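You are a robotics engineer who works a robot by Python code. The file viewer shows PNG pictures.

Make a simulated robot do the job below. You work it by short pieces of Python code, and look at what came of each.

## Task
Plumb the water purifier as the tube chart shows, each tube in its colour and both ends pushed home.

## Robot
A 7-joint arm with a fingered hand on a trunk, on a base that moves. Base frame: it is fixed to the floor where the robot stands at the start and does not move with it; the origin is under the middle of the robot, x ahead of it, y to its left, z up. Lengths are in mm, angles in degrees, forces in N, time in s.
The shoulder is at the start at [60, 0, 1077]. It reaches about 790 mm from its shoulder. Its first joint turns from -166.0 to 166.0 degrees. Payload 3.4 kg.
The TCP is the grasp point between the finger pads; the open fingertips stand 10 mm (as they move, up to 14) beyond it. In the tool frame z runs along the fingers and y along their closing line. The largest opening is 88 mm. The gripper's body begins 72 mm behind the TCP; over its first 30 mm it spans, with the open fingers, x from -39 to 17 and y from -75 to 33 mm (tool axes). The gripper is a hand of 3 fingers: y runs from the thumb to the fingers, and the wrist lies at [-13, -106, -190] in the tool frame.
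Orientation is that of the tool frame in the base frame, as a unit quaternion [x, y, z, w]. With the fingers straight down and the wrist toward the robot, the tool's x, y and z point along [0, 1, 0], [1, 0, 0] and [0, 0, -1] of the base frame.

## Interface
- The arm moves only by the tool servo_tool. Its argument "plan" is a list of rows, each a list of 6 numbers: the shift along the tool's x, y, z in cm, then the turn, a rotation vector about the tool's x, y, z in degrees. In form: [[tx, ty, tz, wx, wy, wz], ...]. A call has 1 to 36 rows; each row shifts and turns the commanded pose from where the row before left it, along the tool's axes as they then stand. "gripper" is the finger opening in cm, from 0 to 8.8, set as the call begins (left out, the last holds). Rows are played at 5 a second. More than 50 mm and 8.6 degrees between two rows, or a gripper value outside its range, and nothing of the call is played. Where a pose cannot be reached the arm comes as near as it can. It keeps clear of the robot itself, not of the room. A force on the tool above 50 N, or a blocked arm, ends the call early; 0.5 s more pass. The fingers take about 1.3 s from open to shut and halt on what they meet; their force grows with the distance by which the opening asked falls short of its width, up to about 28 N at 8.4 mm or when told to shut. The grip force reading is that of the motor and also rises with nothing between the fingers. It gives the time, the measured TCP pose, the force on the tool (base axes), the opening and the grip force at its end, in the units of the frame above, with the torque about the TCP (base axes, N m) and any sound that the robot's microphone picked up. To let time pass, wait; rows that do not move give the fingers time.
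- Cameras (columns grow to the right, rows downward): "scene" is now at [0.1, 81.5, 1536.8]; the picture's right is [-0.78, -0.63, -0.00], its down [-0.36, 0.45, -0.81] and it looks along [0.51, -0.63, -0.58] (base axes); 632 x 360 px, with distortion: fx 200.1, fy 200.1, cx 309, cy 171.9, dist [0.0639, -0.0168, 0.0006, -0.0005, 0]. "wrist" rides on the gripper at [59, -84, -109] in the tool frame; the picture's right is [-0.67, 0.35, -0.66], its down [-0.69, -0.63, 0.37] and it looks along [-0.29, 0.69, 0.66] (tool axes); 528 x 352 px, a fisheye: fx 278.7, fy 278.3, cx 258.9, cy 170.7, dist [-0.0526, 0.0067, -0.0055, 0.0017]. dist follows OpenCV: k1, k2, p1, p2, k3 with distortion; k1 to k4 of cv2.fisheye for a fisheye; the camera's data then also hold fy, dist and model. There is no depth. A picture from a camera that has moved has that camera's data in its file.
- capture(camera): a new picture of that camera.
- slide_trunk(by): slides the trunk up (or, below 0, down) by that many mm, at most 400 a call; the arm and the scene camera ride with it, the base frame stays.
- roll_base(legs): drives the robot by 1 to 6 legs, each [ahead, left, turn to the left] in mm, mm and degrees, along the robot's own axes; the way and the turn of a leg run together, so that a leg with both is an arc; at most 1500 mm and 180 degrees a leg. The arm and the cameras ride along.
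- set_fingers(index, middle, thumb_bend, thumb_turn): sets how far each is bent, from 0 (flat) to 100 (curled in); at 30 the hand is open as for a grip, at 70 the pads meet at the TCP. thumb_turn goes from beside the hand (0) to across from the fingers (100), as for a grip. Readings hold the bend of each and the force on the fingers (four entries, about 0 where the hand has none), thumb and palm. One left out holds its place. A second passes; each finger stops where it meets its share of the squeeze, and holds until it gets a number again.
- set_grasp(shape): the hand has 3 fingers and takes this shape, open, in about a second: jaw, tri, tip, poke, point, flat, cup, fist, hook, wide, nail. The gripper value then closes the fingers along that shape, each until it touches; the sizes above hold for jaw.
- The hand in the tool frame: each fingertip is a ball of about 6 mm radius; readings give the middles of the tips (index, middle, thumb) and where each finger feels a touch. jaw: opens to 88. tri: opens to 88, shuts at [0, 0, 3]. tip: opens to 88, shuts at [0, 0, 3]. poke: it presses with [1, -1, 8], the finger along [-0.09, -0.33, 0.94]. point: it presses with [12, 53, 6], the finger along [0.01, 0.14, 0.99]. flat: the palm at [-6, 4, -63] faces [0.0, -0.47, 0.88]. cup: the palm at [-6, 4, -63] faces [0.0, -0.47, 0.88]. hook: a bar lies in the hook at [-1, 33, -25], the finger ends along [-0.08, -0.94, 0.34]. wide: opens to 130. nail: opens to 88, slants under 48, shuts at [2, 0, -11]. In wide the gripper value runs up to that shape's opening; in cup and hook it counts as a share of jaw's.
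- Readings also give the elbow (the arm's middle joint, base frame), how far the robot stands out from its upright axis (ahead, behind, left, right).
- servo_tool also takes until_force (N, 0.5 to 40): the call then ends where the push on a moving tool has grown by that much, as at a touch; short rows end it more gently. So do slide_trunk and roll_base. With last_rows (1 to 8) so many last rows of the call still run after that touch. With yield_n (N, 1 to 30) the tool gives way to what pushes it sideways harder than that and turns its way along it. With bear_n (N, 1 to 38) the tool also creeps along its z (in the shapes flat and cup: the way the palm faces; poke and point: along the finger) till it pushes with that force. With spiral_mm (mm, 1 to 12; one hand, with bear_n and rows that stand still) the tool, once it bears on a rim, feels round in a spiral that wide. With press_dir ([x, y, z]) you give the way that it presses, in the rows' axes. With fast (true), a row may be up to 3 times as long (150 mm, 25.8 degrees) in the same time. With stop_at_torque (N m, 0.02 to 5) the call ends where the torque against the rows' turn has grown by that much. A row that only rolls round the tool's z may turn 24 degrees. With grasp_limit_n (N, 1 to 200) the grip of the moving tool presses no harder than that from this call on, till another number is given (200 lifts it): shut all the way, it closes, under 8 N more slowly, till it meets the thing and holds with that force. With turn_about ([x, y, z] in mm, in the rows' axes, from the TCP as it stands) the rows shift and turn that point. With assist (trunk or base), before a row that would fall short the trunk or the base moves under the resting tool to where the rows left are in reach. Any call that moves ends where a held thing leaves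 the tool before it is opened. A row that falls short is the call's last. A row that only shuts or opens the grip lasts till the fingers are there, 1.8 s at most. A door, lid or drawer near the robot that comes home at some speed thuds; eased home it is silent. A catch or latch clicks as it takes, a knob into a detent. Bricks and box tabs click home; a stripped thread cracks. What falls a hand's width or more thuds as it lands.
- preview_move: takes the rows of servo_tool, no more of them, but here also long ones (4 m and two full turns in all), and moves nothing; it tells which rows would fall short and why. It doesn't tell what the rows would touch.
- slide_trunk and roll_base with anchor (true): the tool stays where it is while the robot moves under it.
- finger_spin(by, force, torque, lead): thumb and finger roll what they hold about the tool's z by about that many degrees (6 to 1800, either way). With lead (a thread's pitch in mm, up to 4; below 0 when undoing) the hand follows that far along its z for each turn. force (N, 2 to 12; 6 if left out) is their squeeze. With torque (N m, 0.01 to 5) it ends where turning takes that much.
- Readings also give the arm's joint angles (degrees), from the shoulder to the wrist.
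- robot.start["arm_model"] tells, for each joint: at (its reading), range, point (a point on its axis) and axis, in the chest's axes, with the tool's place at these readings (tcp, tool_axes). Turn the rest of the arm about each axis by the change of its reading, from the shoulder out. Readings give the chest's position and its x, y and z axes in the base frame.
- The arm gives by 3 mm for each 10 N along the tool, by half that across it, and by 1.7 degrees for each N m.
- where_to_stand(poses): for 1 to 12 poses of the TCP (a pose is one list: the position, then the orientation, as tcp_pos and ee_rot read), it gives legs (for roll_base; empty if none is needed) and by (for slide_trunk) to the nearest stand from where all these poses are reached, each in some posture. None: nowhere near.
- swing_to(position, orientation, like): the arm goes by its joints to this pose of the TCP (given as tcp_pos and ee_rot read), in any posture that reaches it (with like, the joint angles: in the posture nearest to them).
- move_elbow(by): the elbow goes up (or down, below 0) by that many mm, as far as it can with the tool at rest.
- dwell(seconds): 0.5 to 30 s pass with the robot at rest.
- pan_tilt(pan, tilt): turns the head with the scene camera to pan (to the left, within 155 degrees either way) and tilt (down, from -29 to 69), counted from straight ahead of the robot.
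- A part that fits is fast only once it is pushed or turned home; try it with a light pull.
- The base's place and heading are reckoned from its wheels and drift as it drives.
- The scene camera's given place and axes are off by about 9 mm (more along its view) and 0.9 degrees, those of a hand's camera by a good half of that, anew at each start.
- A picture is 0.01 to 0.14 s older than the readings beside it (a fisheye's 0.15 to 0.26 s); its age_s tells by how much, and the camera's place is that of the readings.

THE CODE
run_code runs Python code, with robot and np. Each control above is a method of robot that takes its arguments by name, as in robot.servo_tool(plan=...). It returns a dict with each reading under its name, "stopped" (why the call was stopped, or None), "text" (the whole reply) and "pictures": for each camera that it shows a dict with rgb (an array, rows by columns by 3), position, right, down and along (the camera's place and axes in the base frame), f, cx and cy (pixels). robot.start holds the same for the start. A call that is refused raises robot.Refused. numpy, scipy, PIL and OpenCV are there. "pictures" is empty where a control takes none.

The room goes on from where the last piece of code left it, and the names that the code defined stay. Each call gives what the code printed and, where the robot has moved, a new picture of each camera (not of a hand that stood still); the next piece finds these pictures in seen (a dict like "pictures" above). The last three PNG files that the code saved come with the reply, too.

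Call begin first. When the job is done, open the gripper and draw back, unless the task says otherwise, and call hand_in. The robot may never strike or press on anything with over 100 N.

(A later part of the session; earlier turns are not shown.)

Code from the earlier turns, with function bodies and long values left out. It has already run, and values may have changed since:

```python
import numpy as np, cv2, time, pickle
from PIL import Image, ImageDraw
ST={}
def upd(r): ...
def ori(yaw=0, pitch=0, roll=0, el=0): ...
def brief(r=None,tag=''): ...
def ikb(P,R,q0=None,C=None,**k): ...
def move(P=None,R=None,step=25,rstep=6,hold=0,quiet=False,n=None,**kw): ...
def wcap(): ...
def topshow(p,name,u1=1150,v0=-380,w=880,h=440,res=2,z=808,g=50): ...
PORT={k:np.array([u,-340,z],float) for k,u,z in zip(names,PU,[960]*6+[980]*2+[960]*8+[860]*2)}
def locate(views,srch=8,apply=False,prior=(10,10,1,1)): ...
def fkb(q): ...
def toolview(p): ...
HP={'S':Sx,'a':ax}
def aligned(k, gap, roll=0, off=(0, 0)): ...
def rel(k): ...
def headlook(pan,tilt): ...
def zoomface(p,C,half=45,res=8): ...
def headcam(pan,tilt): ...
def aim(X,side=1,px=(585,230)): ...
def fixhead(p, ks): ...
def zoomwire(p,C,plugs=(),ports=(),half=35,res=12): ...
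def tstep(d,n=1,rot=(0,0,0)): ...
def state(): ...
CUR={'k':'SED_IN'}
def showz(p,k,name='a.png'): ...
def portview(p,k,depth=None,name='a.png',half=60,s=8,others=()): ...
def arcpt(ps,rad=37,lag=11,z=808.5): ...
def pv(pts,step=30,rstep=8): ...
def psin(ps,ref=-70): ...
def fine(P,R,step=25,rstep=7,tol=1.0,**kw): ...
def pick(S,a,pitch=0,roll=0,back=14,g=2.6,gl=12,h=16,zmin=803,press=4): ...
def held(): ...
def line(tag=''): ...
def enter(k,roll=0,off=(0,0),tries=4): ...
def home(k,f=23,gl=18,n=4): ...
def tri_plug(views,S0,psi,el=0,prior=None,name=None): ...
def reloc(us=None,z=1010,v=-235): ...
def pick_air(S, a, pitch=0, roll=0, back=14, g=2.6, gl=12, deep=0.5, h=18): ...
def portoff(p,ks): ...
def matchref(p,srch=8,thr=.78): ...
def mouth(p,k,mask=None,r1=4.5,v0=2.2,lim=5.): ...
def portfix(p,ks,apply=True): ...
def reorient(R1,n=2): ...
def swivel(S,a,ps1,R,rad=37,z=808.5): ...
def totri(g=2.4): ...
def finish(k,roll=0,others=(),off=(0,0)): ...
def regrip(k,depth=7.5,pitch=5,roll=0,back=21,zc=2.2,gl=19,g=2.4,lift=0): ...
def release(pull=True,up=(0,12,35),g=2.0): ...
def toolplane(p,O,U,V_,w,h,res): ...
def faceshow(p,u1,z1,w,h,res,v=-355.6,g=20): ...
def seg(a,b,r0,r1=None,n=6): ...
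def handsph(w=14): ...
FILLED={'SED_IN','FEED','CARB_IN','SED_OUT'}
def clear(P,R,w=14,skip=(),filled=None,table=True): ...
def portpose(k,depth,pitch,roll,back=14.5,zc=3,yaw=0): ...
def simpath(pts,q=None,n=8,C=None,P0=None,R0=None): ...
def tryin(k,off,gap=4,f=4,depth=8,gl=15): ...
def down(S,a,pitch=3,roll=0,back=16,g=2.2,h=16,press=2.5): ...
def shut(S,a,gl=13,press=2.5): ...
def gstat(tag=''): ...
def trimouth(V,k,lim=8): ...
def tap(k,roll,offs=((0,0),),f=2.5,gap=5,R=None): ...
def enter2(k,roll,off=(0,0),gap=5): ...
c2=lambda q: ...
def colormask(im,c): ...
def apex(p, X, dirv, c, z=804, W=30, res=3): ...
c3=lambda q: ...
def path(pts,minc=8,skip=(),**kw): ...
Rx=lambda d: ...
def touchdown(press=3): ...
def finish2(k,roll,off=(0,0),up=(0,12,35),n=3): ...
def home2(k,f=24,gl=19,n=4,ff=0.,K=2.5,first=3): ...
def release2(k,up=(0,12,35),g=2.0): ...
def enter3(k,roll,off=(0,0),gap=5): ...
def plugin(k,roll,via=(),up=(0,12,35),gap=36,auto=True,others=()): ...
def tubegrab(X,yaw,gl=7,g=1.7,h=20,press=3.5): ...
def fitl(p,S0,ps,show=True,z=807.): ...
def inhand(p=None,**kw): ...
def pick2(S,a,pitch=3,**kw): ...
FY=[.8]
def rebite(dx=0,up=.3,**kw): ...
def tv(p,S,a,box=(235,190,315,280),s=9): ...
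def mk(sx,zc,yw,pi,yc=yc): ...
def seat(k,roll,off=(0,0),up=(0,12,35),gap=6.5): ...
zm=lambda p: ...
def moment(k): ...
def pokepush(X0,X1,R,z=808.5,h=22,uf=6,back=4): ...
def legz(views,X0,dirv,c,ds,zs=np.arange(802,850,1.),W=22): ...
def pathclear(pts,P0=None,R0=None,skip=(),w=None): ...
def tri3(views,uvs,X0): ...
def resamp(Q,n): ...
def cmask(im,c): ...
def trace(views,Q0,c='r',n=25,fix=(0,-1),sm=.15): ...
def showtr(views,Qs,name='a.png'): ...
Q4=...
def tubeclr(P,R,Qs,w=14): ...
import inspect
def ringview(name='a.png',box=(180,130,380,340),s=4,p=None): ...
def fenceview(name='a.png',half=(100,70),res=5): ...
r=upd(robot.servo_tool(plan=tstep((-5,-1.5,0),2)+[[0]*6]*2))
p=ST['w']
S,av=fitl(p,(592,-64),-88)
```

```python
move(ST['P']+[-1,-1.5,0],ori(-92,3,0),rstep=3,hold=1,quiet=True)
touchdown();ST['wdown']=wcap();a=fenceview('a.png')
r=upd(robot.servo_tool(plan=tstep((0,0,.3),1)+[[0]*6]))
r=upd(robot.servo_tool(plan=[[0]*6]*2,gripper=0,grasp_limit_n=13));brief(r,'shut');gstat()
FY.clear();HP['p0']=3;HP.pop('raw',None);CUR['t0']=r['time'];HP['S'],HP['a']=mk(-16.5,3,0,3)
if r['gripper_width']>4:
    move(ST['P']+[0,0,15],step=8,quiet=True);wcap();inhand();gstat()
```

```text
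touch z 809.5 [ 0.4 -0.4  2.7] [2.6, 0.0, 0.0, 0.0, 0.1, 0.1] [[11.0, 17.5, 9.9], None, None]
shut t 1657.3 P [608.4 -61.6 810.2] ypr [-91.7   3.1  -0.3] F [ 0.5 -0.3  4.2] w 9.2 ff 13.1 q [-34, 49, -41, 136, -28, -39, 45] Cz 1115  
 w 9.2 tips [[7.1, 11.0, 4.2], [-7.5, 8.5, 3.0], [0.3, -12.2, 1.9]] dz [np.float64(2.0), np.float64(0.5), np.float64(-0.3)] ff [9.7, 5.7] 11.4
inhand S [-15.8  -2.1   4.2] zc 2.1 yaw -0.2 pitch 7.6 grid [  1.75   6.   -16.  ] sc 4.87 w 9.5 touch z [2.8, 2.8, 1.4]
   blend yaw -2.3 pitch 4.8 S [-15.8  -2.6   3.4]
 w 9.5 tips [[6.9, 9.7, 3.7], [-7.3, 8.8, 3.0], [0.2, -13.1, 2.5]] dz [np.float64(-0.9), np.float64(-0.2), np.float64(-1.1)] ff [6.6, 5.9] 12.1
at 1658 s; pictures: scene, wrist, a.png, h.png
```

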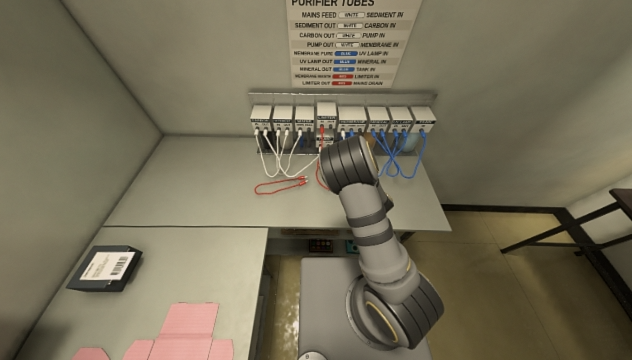

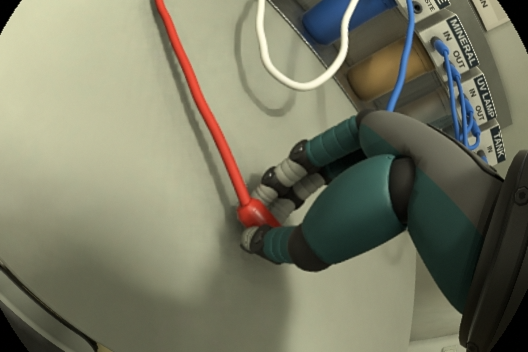

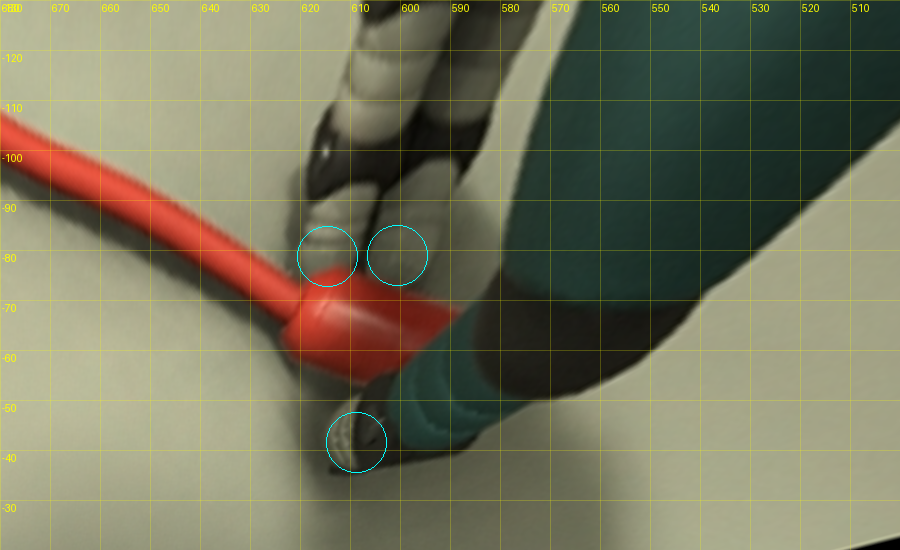

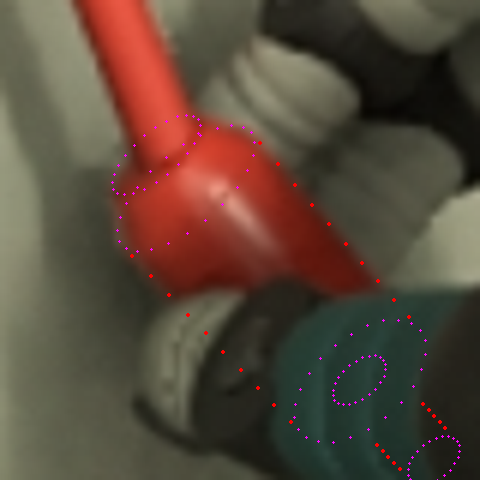

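```python
pts=[((615,-70,900),ori(-80,3,0)),((620,-100,975),ori(-55,4,-5)),((615,-160,995),ori(-30,5,-10))]
ok=pv(pts)
if ok:
    path(pts,step=20,rstep=6,hold=1);gstat()
    if held() and not ST['r']['stopped']:
        r=upd(robot.roll_base(legs=[[115,-35,0]],anchor=True));brief(r,'roll');print(ST['C']);gstat()
p=wcap();inhand()
```

```text
every row is in reach
clr (np.float64(85.5), 'table', 'body') path err 2.1 t 1661.5 P [ 616.6 -158.8  995.7] ypr [-29.8   5.2  -9.9] F [-1.   0.   0.2] w 10.0 ff 13.2 q [-12, 34, -43, 102, -102, -70, 53] Cz 1113  
 w 10.0 tips [[7.4, 10.1, 3.6], [-7.3, 8.8, 3.0], [-0.8, -11.5, 1.6]] dz [np.float64(-1.0), np.float64(0.5), np.float64(-0.2)] ff [6.3, 6.6] 13.0
roll t 1664.7 P [ 614.1 -158.   994.7] ypr [-30.    5.2  -9.9] F [-0.2 -0.1  0.4] w 8.6 ff 12.7 q [-21, 7, -48, 132, -112, -57, 47] Cz 1114  
[ 615.3   240.69 1114.49]
 w 8.6 tips [[7.5, 11.2, 3.9], [-6.9, 9.9, 3.3], [-0.8, -11.5, 1.6]] dz [np.float64(-0.2), np.float64(-0.3), np.float64(-0.5)] ff [5.9, 6.7] 12.5
inhand S [-15.2  -0.5   4. ] zc 2.8 yaw 0.4 pitch 4.4 grid [  3.25   6.   -15.  ] sc 6.01 w 8.6 touch z [3.7, 3.0, 1.1]
   blend yaw -1.4 pitch 2.0 S [-15.2  -1.    3.3]
at 1665 s; pictures: scene, wrist, h.png
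```

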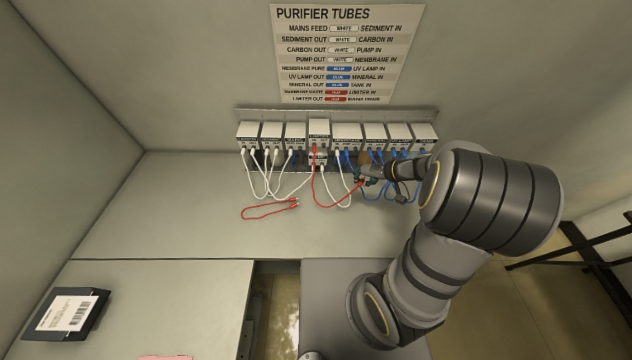

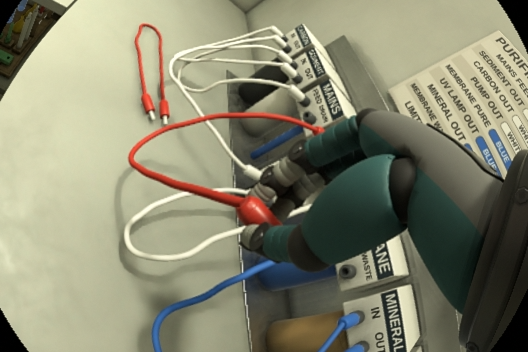

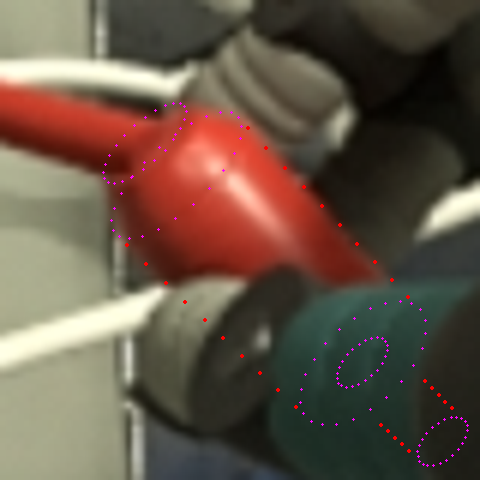

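```python
print(list(PORT.keys()),FILLED)
L=[ST['w']]
pts=[((605,-215,985),ori(-10,4,-13))]
pv(pts);path(pts,step=20,hold=1,minc=5);L.append(wcap())
locate(L,10,apply=True,prior=(10,10,.2,1));print('C',ST['C'])
k='WASTE';CUR['k']=k
print(clear(*aligned(k,-16,-13),skip=[k])[0],clear(*aligned(k,55,-13),skip=[k])[0])
pv([aligned(k,55,-13),aligned(k,-16,-13)])
```

```text
['CARB_IN', 'CARB_OUT', 'SED_IN', 'SED_OUT', 'FEED', 'DRAIN', 'LIM_IN', 'LIM_OUT', 'MEM_IN', 'PURE', 'WASTE', 'MIN_IN', 'MIN_OUT', 'UV_IN', 'UV_OUT', 'TANK', 'PUMP_IN', 'PUMP_OUT'] {'PUMP_IN', 'UV_OUT', 'MIN_OUT', 'MIN_IN', 'PURE', 'LIM_IN', 'FEED', 'SED_OUT', 'PUMP_OUT', 'SED_IN', 'UV_IN', 'CARB_OUT', 'MEM_IN', 'CARB_IN', 'TANK'}
every row is in reach
clr (83.4, 'PURE', 'finger') path err 1.8 t 1666.1 P [ 604.2 -213.7  985.9] ypr [-10.    3.9 -13. ] F [-0.1 -0.2 -0.3] w 8.6 ff 12.9 q [-10, 33, -41, 105, -110, -83, 39] Cz 1114  
locate [92, 30] z [ 3.27  0.26 -0.11 -0.29] sd [0.76 0.46 0.18 0.09] at tcp [ 1.29  0.27 -0.11] med 0.15
C [ 618.61  240.76 1114.39]
(10.0, 'PURE', 'finger') (41.0, 'PURE', 'finger')
every row is in reach
at 1666 s; pictures: scene, wrist
```

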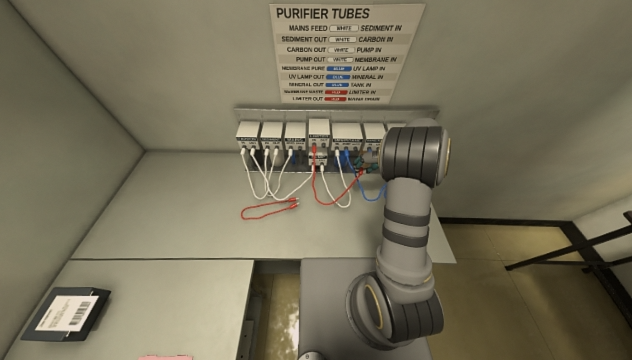

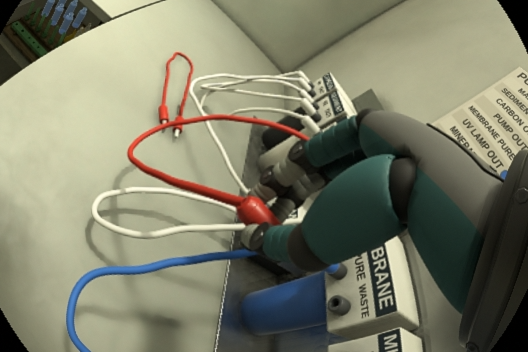

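```python
def approach(k,roll,gaps=(55,45,36),others=()):
    CUR['k']=k;Z=[]
    for g_ in gaps:
        path([aligned(k,g_,roll)],step=20,hold=1,minc=5)
        if not held() or ST['r']['stopped']:print('STOP');return None
        p=wcap();inhand();z=portfix(p,[k],apply=False)
        if z is not None:Z.append(z)
    portview(p,k,-rel(k)[1],half=90,s=4,others=others,name='b.png');print(np.array(Z).round(1));return np.array(Z)
Z=approach('WASTE',-13)
Image.fromarray(tv(toolview(ST['wrist']),HP['S'],HP['a'])).save('a.png')
```

```text
clr (41.4, 'PURE', 'finger') path err 2.3 t 1667.9 P [ 606.  -257.9  963.9] ypr [  1.5   2.4 -12.7] F [-0.3  0.  -0.5] w 8.7 ff 12.7 q [-4, 49, -36, 83, -111, -93, 40] Cz 1114  
inhand S [-15.6  -1.2   3.8] zc 2.3 yaw -0.1 pitch 5.3 grid [  2.5   4.  -16. ] sc 5.69 w 8.7 touch z [4.0, 3.4, 2.4]
   blend yaw -1.6 pitch 3.3 S [-15.6  -1.6   3.2]
portfix [('WASTE', 0.76, [2.5, -0.3])] -> [1.9 0.6 0.1]
clr (32.7, 'PURE', 'finger') path err 1.1 t 1668.5 P [ 606.1 -266.2  962.7] ypr [  1.8   3.4 -13.2] F [-0.8 -1.2 -0.5] w 8.7 ff 12.9 q [-3, 50, -35, 80, -110, -93, 40] Cz 1114  
inhand S [-15.7  -1.1   4. ] zc 2.5 yaw -0.0 pitch 5.4 grid [  2.5   6.  -16. ] sc 5.41 w 8.7 touch z [4.5, 3.2, 1.1]
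   blend yaw -1.4 pitch 3.5 S [-15.7  -1.5   3.5]
portfix [('WASTE', 0.86, [0.3, -1.5])] -> [-1.2  1.8 -0.3]
clr (25.2, 'PURE', 'finger') path err 2.4 t 1669.2 P [ 602.7 -275.9  961.8] ypr [  1.2   3.9 -13.2] F [ 0.1 -0.5 -0.3] w 8.7 ff 12.7 q [-2, 52, -34, 78, -109, -93, 41] Cz 1114  
inhand S [-15.6  -1.3   3.6] zc 2.3 yaw -0.1 pitch 5.0 grid [  2.5   4.  -16. ] sc 5.12 w 8.7 touch z [4.1, 2.8, 1.8]
   blend yaw -1.3 pitch 3.5 S [-15.6  -1.6   3.2]
portfix [('WASTE', 0.78, [-1.2, 1.0])] -> [-0.1 -1.3  0.1]
[[ 1.9  0.6  0.1]
 [-1.2  1.8 -0.3]
 [-0.1 -1.3  0.1]]
at 1669 s; pictures: scene, wrist, h.png, b.png, a.png
```

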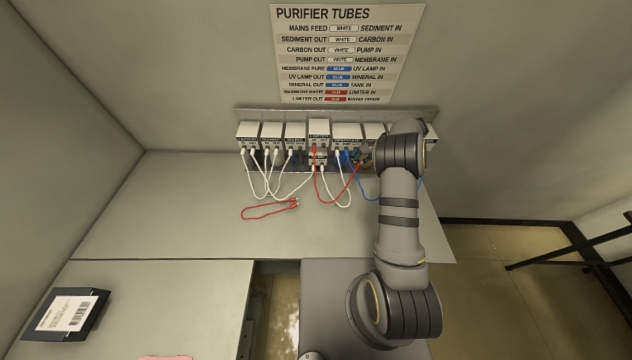

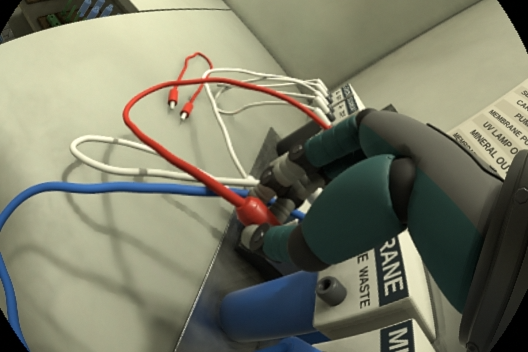

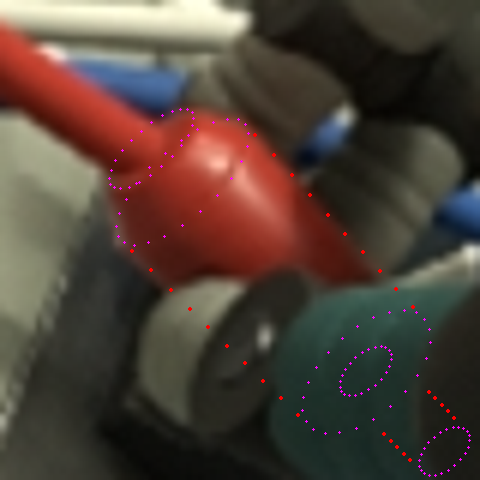

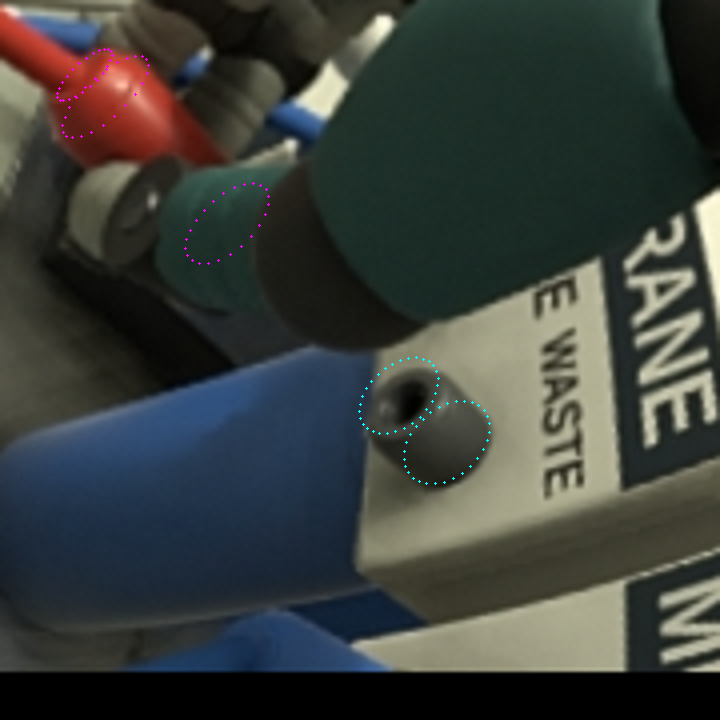

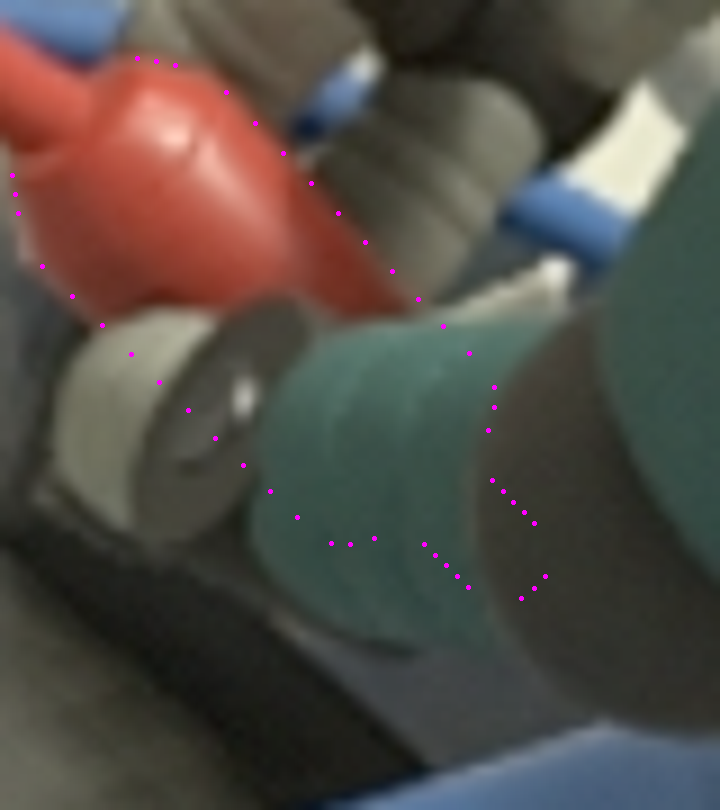

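```python
ok=seat('WASTE',-13,(0.3,-0.1));print(ok)
```

```text
pre t 1671.3 tip [0.3 6.  0.6] F [ 0.8 -0.3  0.5] T [0. 0. 0.] w 8.7 x [7.8, -6.9, -0.4]  
in  t 1673.5 tip [ 0.3 -1.2 -0.4] F [0.7 1.  0.2] T [ 0.02 -0.01  0.  ] w 8.6 x [7.8, -6.9, 0.2] stopped in row 8: the force on the tool  
adj [0. 0. 0.] t 1674.7 tip [ 0.3 -2.8  0.2] F [ 0.3  2.6 -0.4] T [0.04 0.01 0.  ] w 8.6 x [7.8, -6.9, 0.2]  
adj [ 0.  0. -0.] t 1675.8 tip [ 0.5 -3.9  0.7] F [ 1.2  5.1 -0.5] T [ 0.03 -0.06 -0.01] w 8.7 x [7.3, -6.9, 0.2]  
adj [ 0.7  0.  -0.3] t 1676.9 tip [ 0.8 -5.5  0.2] F [0.4 4.3 0. ] T [-0.01 -0.04  0.  ] w 8.5 x [7.3, -6.9, 0.2]  
entered True
 w 8.5 tips [[7.3, 11.2, 3.7], [-6.9, 9.9, 3.3], [0.2, -12.0, 1.8]] dz [np.float64(0.2), np.float64(0.4), np.float64(-0.2)] ff [6.1, 5.9] 12.3
push [-1.4 -0.  -0.7] t 1678.3 tip [-1.2 -9.7 -1.6] F [ 1.2 14.5  0. ] T [ 0.01 -0.02  0.02] w 8.3 x [9.6, -7.5, 1.8]  
    M [-0.   -0.02 -0.01]
push [ 0.3 -0.  -0. ] t 1679.3 tip [ -1.2 -15.9   0. ] F [ 0.2 11.7  0.5] T [-0.01  0.02  0.09] w 7.9 x [8.0, -6.2, 1.8]  snap
    M [-0.04  0.02  0.08]
snap True
 w 7.9 tips [[8.0, 10.9, 4.3], [-6.2, 9.9, 2.8], [1.8, -10.8, 2.5]] dz [np.float64(-0.6), np.float64(-0.4), np.float64(-1.0)] ff [7.0, 9.5] 16.8
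ease t 1679.9 tip [ -0.9 -12.6   0.7] F [-0.6  7.3 -0.1] T [ 0.   -0.02 -0.03] w 8.3 x [6.5, -6.2, 1.1]  
pull t 1681.0 tip [ -1.7 -10.4  -0.3] F [-2.1 -4.3  0.4] T [-0.    0.02 -0.09] w 8.8 x [7.0, -7.4, -1.0]  
open t 1683.0 tip [ -1.3 -10.4  -0.2] F [ 0.1  0.2 -0.6] T [-0.04 -0.01  0.02] w 20.2 x [7.0, -7.3, -0.5]  
True
at 1684 s; pictures: scene, wrist, a.png
```

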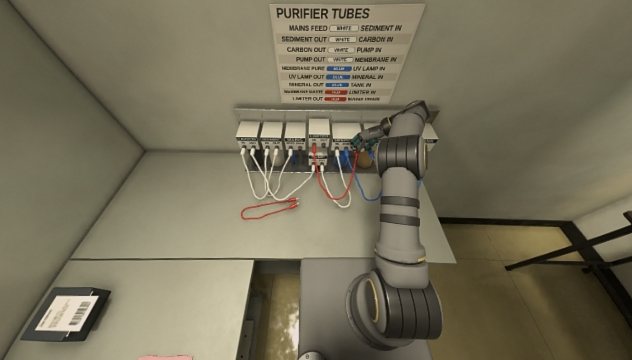

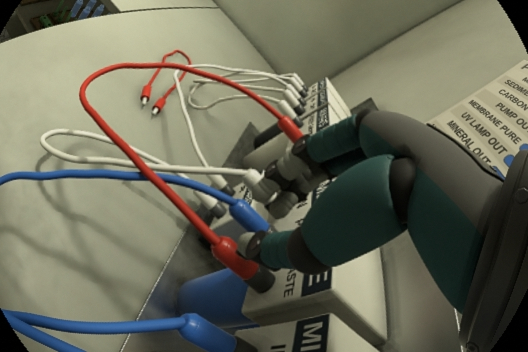

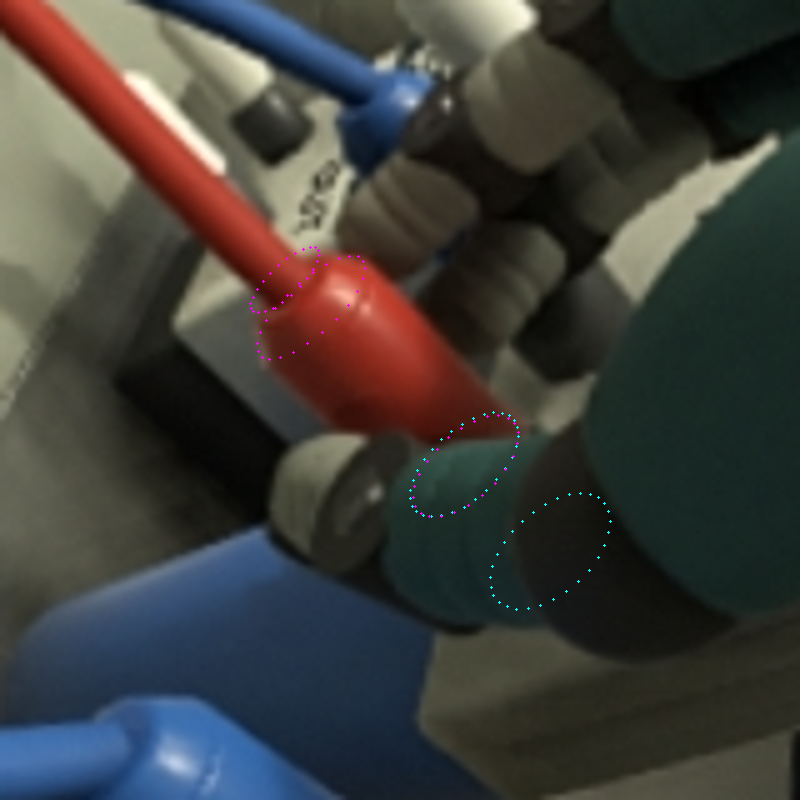

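```python
V=[]
for P,a_ in [((620,-250,1050),(-15,0,-10)),((720,-200,1050),(-45,0,-10)),((800,-130,1020),(-70,0,0)),((830,-90,930),(-75,0,0))]:
    if not pv([(P,ori(*a_))]):break
    path([(P,ori(*a_))],step=25,hold=1,minc=10);V.append(wcap())
showtr(V,[],'a.png')
topshow(V[-1],'b.png',u1=1100,v0=-330,w=440,h=330,res=2.5,z=807,g=20)
```

```text
every row is in reach
clr (27.2, 'WASTE', 'thumb') path err 1.7 t 1685.6 P [ 619.6 -249.6 1048.4] ypr [-15.1  -0.1 -10. ] F [-0.5  0.2 -0.5] w 18.1 ff 0.1 q [-13, 31, -42, 94, -114, -85, 59] Cz 1114  
every row is in reach
clr (89.5, 'PURE', 'finger') path err 1.3 t 1687.6 P [ 719.3 -200.2 1051.1] ypr [-44.7   0.1  -9.9] F [ 0.1 -0.1  0.1] w 18.1 ff 0.1 q [-38, -3, -40, 128, -118, -35, 86] Cz 1114  
every row is in reach
clr (99,) path err 1.4 t 1690.6 P [ 799.2 -130.4 1018.9] ypr [-70.1  -0.2  -0.4] F [-0.2  0.7 -0.3] w 18.1 ff 0.0 q [40, -24, 64, 138, -130, -21, 148] Cz 1114  
every row is in reach
clr (99,) path err 0.2 t 1692.3 P [830.2 -90.1 930. ] ypr [-74.8  -0.    0. ] F [ 0.1 -1.2  0.9] w 18.1 ff 0.0 q [63, -18, 105, 144, -116, 2, 149] Cz 1114
at 1692 s; pictures: scene, wrist, a.png, b.png
```

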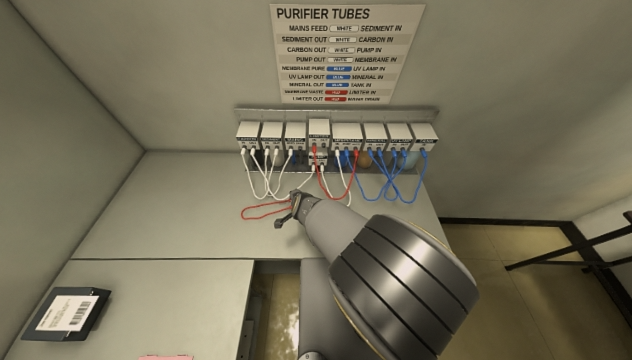

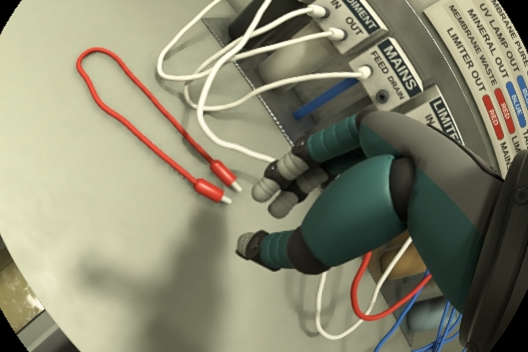

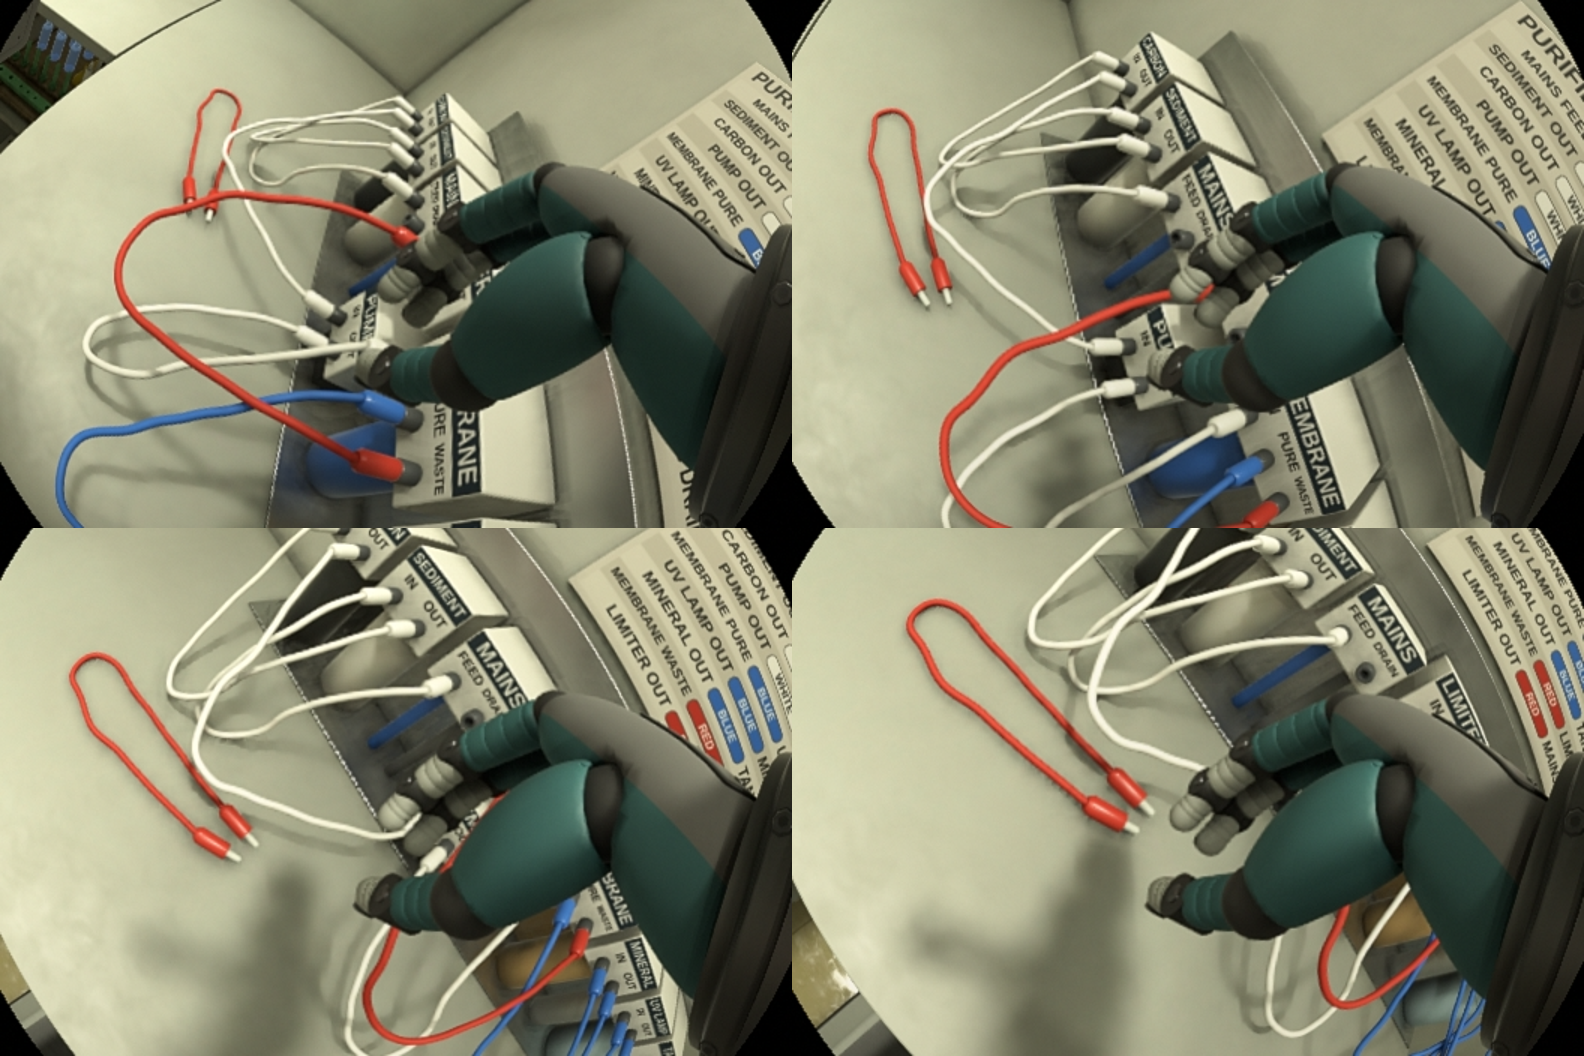

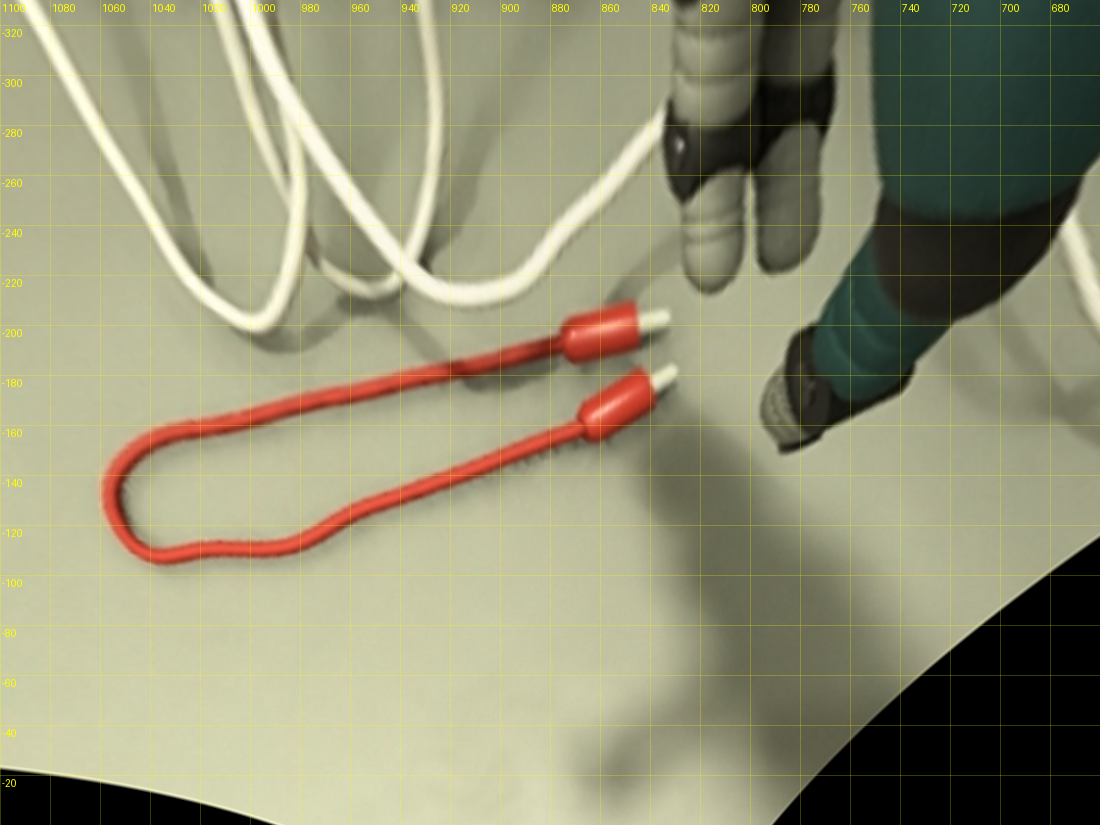

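```python
T=lambda k:PORT[k]+[0,32,0]
Q3=trace(V,np.array([T('PUMP_IN'),[800,-255,865],[850,-205,875],[895,-180,890],[945,-215,920],[980,-270,950],T('CARB_OUT')]),c='w')
Q8=trace(V,np.array([T('LIM_IN'),[770,-240,965],[750,-170,930],[700,-135,905],[650,-170,915],[620,-240,940],T('WASTE')]),c='r')
print(Q3.round().astype(int).tolist());print(Q8.round().astype(int).tolist());print(Q4.round().astype(int).tolist())
showtr(V,[Q3,Q8],'a.png')
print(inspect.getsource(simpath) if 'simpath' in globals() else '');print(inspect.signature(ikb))
```

```text
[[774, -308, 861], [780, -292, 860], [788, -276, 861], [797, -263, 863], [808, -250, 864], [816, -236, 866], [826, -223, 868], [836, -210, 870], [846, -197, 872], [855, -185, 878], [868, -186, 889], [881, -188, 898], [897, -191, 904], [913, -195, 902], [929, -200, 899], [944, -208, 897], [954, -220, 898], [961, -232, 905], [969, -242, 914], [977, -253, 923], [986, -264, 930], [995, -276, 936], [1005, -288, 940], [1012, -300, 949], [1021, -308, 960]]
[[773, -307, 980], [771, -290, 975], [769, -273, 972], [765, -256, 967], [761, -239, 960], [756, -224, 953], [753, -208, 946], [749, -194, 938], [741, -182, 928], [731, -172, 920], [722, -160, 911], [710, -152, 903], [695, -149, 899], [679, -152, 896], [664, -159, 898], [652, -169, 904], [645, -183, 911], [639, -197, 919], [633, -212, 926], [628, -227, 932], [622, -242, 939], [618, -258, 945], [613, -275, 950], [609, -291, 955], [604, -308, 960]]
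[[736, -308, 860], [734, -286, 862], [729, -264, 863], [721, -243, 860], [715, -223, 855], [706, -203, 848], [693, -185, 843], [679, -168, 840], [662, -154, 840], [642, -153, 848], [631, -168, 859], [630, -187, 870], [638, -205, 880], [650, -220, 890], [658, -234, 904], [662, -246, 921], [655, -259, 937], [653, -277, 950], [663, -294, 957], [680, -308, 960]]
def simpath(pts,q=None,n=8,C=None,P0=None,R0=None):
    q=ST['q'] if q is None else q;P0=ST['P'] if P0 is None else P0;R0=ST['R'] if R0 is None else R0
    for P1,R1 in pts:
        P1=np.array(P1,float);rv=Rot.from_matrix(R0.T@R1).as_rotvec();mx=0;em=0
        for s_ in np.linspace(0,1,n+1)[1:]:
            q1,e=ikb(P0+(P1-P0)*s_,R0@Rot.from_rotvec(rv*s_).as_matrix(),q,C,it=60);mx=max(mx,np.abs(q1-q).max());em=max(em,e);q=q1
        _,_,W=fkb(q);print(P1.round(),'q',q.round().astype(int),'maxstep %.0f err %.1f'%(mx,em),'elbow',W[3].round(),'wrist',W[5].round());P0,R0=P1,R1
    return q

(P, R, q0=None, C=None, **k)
at 1692 s; pictures: a.png
```

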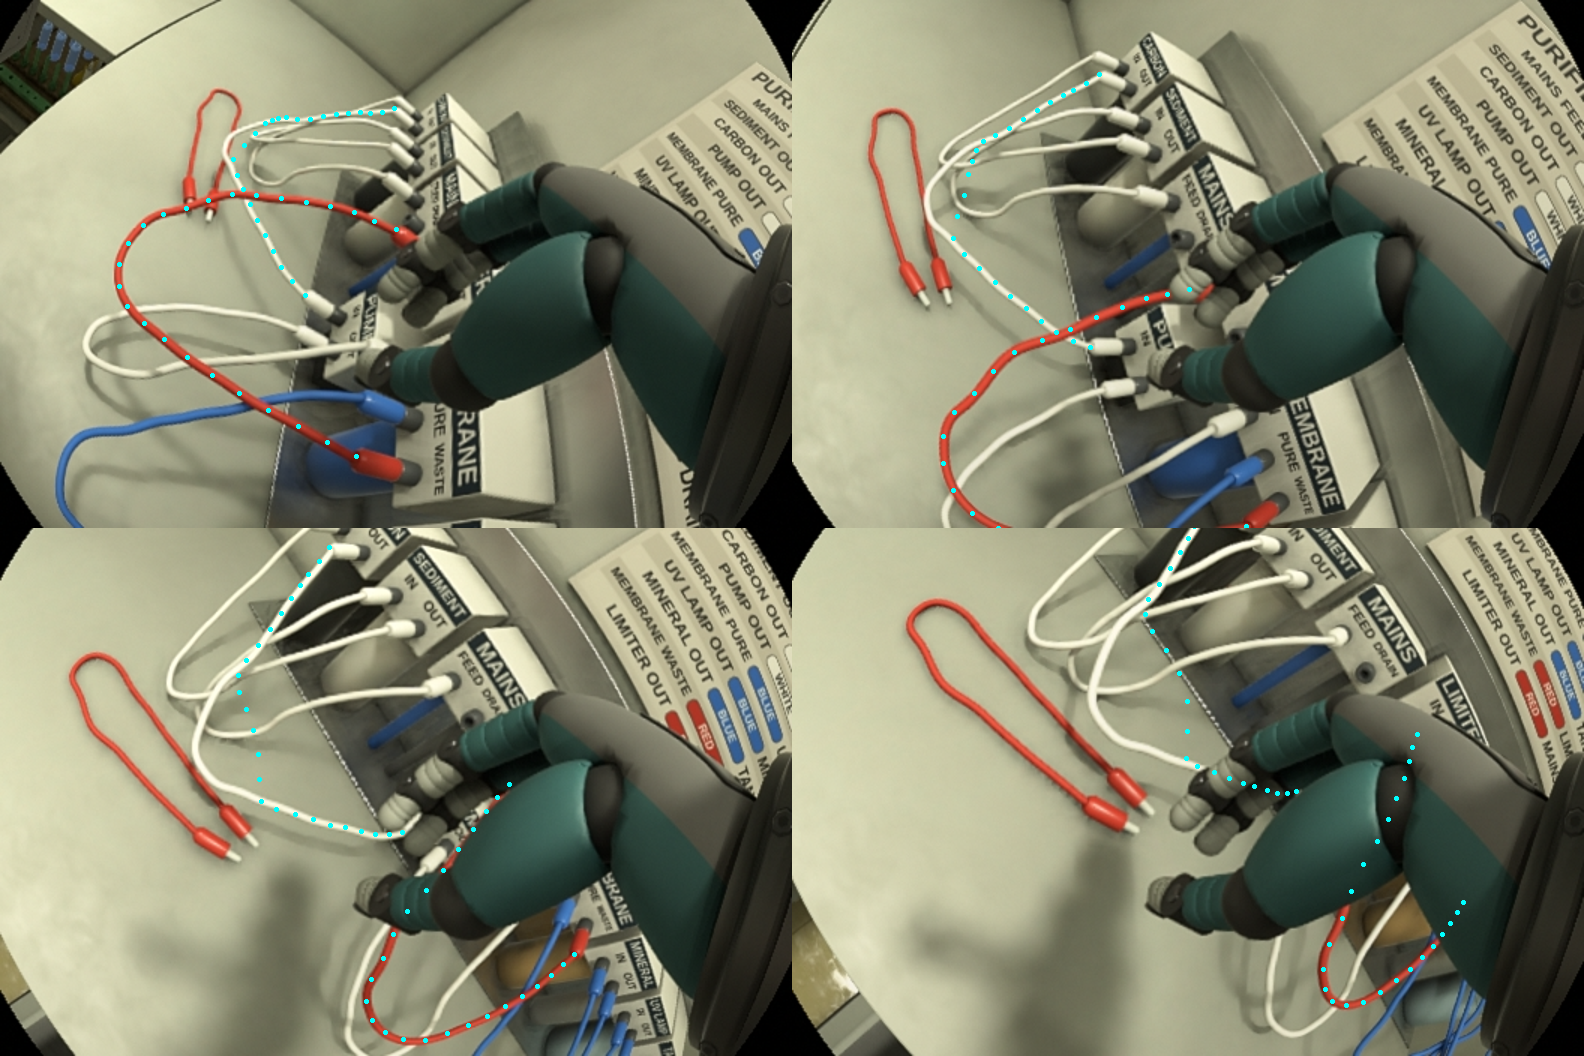

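```python
Q3=trace(V,np.array([T('PUMP_IN'),[800,-255,865],[850,-195,872],[885,-162,880],[920,-160,892],[950,-200,915],[985,-255,940],T('CARB_OUT')]),c='w')
print(Q3.round().astype(int).tolist())
showtr(V,[Q3],'a.png')
print(robot.start['arm_model'] if False else [ (j['range']) for j in robot.start['arm_model']['joints']] if 'joints' in robot.start['arm_model'] else robot.start['arm_model'].keys())
print(ST['q'],ST['r']['elbow'],ST['r']['stands out'])
for q0 in ([-44,32,-44,138,-19,-17,48],[-40,10,-40,130,-118,-35,86],[0,30,0,120,0,0,0],[30,40,0,130,0,-20,60]):
    q,e=ikb(ST['P'],ST['R'],np.array(q0,float));print(q.round(),round(e,1),fkb(q)[2][3].round())
```

```text
[[774, -308, 861], [781, -291, 860], [788, -275, 862], [798, -261, 864], [811, -248, 863], [822, -235, 861], [833, -222, 861], [845, -209, 862], [857, -197, 860], [870, -187, 857], [883, -177, 852], [899, -171, 851], [916, -170, 855], [928, -178, 864], [939, -188, 873], [948, -200, 883], [953, -213, 893], [958, -227, 902], [966, -239, 912], [975, -251, 921], [984, -263, 929], [994, -275, 935], [1005, -288, 939], [1014, -300, 947], [1021, -308, 960]]
dict_keys(['at', 'range', 'point', 'axis', 'slides', 'tcp', 'tool_axes'])
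[  63.1  -18.2  105.2  144.4 -115.9    2.4  149.3] [743.4, 101.9, 1360.2] [387.0, 276.0, 279.0, 276.0]
[-118.   21.  -76.  144.   -4.   -1.   38.] 2.4 [ 723.  201. 1355.]
[-64.   6. -20. 144. -96.  16. 122.] 2.4 [ 667.  146. 1370.]
[-95.   9. -52. 144.  84. -12. -56.] 2.4 [ 682.  161. 1369.]
[-117.   19.  -75.  144.   68.   -1.  -34.] 2.4 [ 718.  196. 1357.]
at 1692 s; pictures: a.png
```

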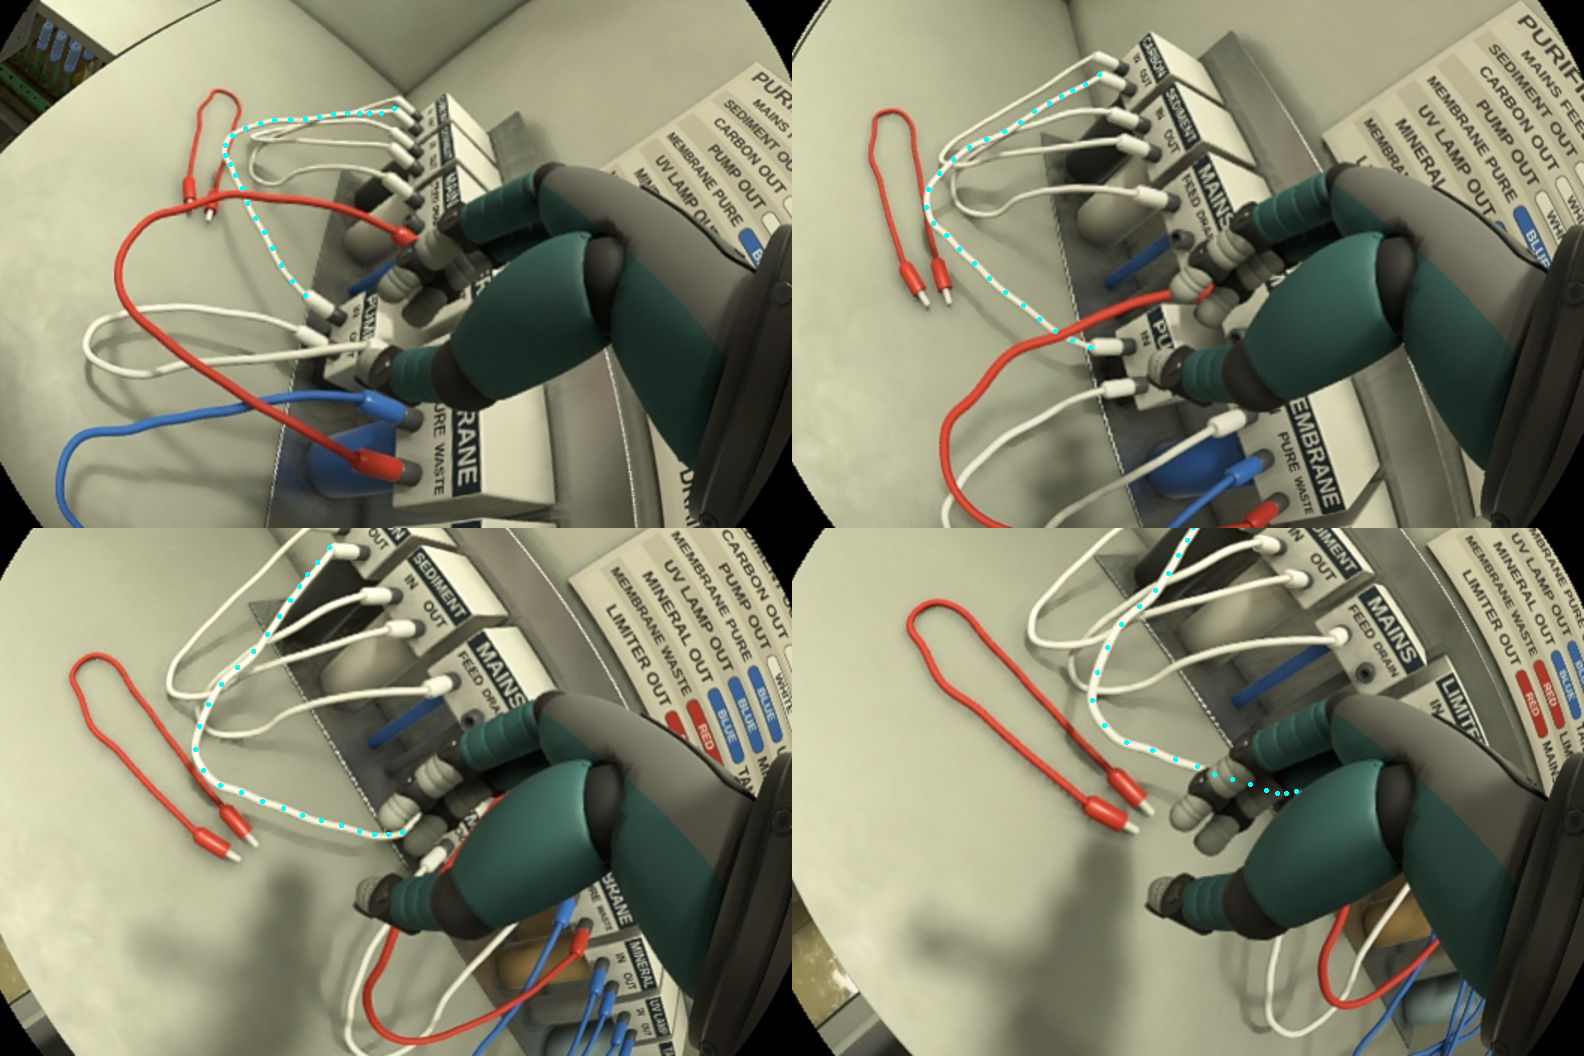

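```python
pts=[((800,-130,1020),ori(-70,0,0)),((720,-200,1050),ori(-45,0,-10)),((660,-220,1050),ori(-30,0,-10))]
if pv(pts):path(pts,step=25,hold=1,minc=10)
print(ST['q'])
r=upd(robot.roll_base(legs=[[-115,0,0]]));brief(r,'roll');print(ST['C'])
```

```text
every row is in reach
clr (99,) path err 2.4 t 1695.4 P [ 660.3 -219.5 1052.3] ypr [-30.   -0.   -9.9] F [-0.9  0.9  1.2] w 18.1 ff 0.1 q [38, 11, 25, 114, -127, -54, 75] Cz 1114  
[  38.5   10.9   25.3  114.1 -127.4  -53.6   75.2]
roll t 1696.9 P [ 656.7 -104.6 1051.1] ypr [-30.2  -0.1 -10. ] F [ 0.7 -0.2  0.5] w 18.1 ff 0.0 q [38, 11, 25, 114, -127, -54, 75] Cz 1115  
[ 615.81  359.31 1115.19]
at 1697 s; pictures: scene, wrist
```

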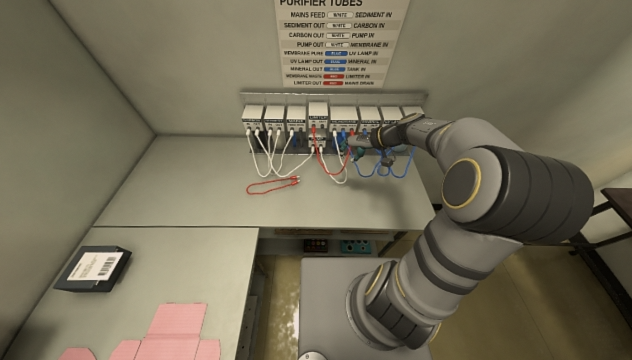

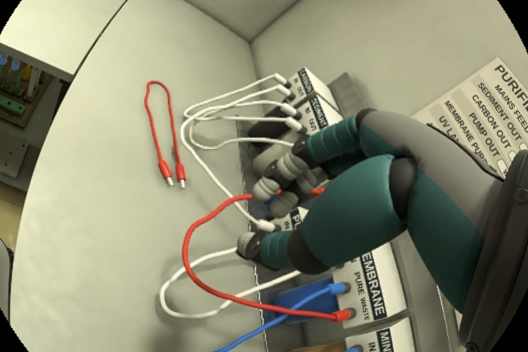

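```python
L=[wcap()]
pts=[((800,-100,1010),ori(-60,0,0))]
if pv(pts):path(pts,step=25,hold=1,minc=10)
L.append(wcap())
locate(L,10,apply=True,prior=(10,10,.2,1));print('C',ST['C'])
pts=[((960,-70,890),ori(-85,0,0))]
if pv(pts):path(pts,step=25,hold=1,minc=10)
p=wcap();topshow(p,'b.png',u1=1100,v0=-260,w=340,h=260,res=3,z=803.5,g=20)
```

```text
every row is in reach
clr (99,) path err 1.9 t 1698.8 P [ 801.7 -100.  1009.3] ypr [-59.9   0.1   0.1] F [-0.4 -0.3 -0.9] w 18.1 ff 0.0 q [-8, 8, 12, 121, -165, -15, 158] Cz 1115  
locate [42, 86] z [ 0.26 -0.68  0.19  0.1 ] sd [0.93 0.46 0.18 0.09] at tcp [ 1.04 -0.61  0.19] med 0.19
C [ 616.33  358.27 1115.38]
would fall short: row 7 (row 7: joint 7 at its end (1 is at the shoulder); short by 16.0 mm and 2.0 degrees; another posture of the arm reaches the last pose; with assist the robot looks for a place from which the rows are in reach)
at 1699 s; pictures: scene, wrist, b.png
```

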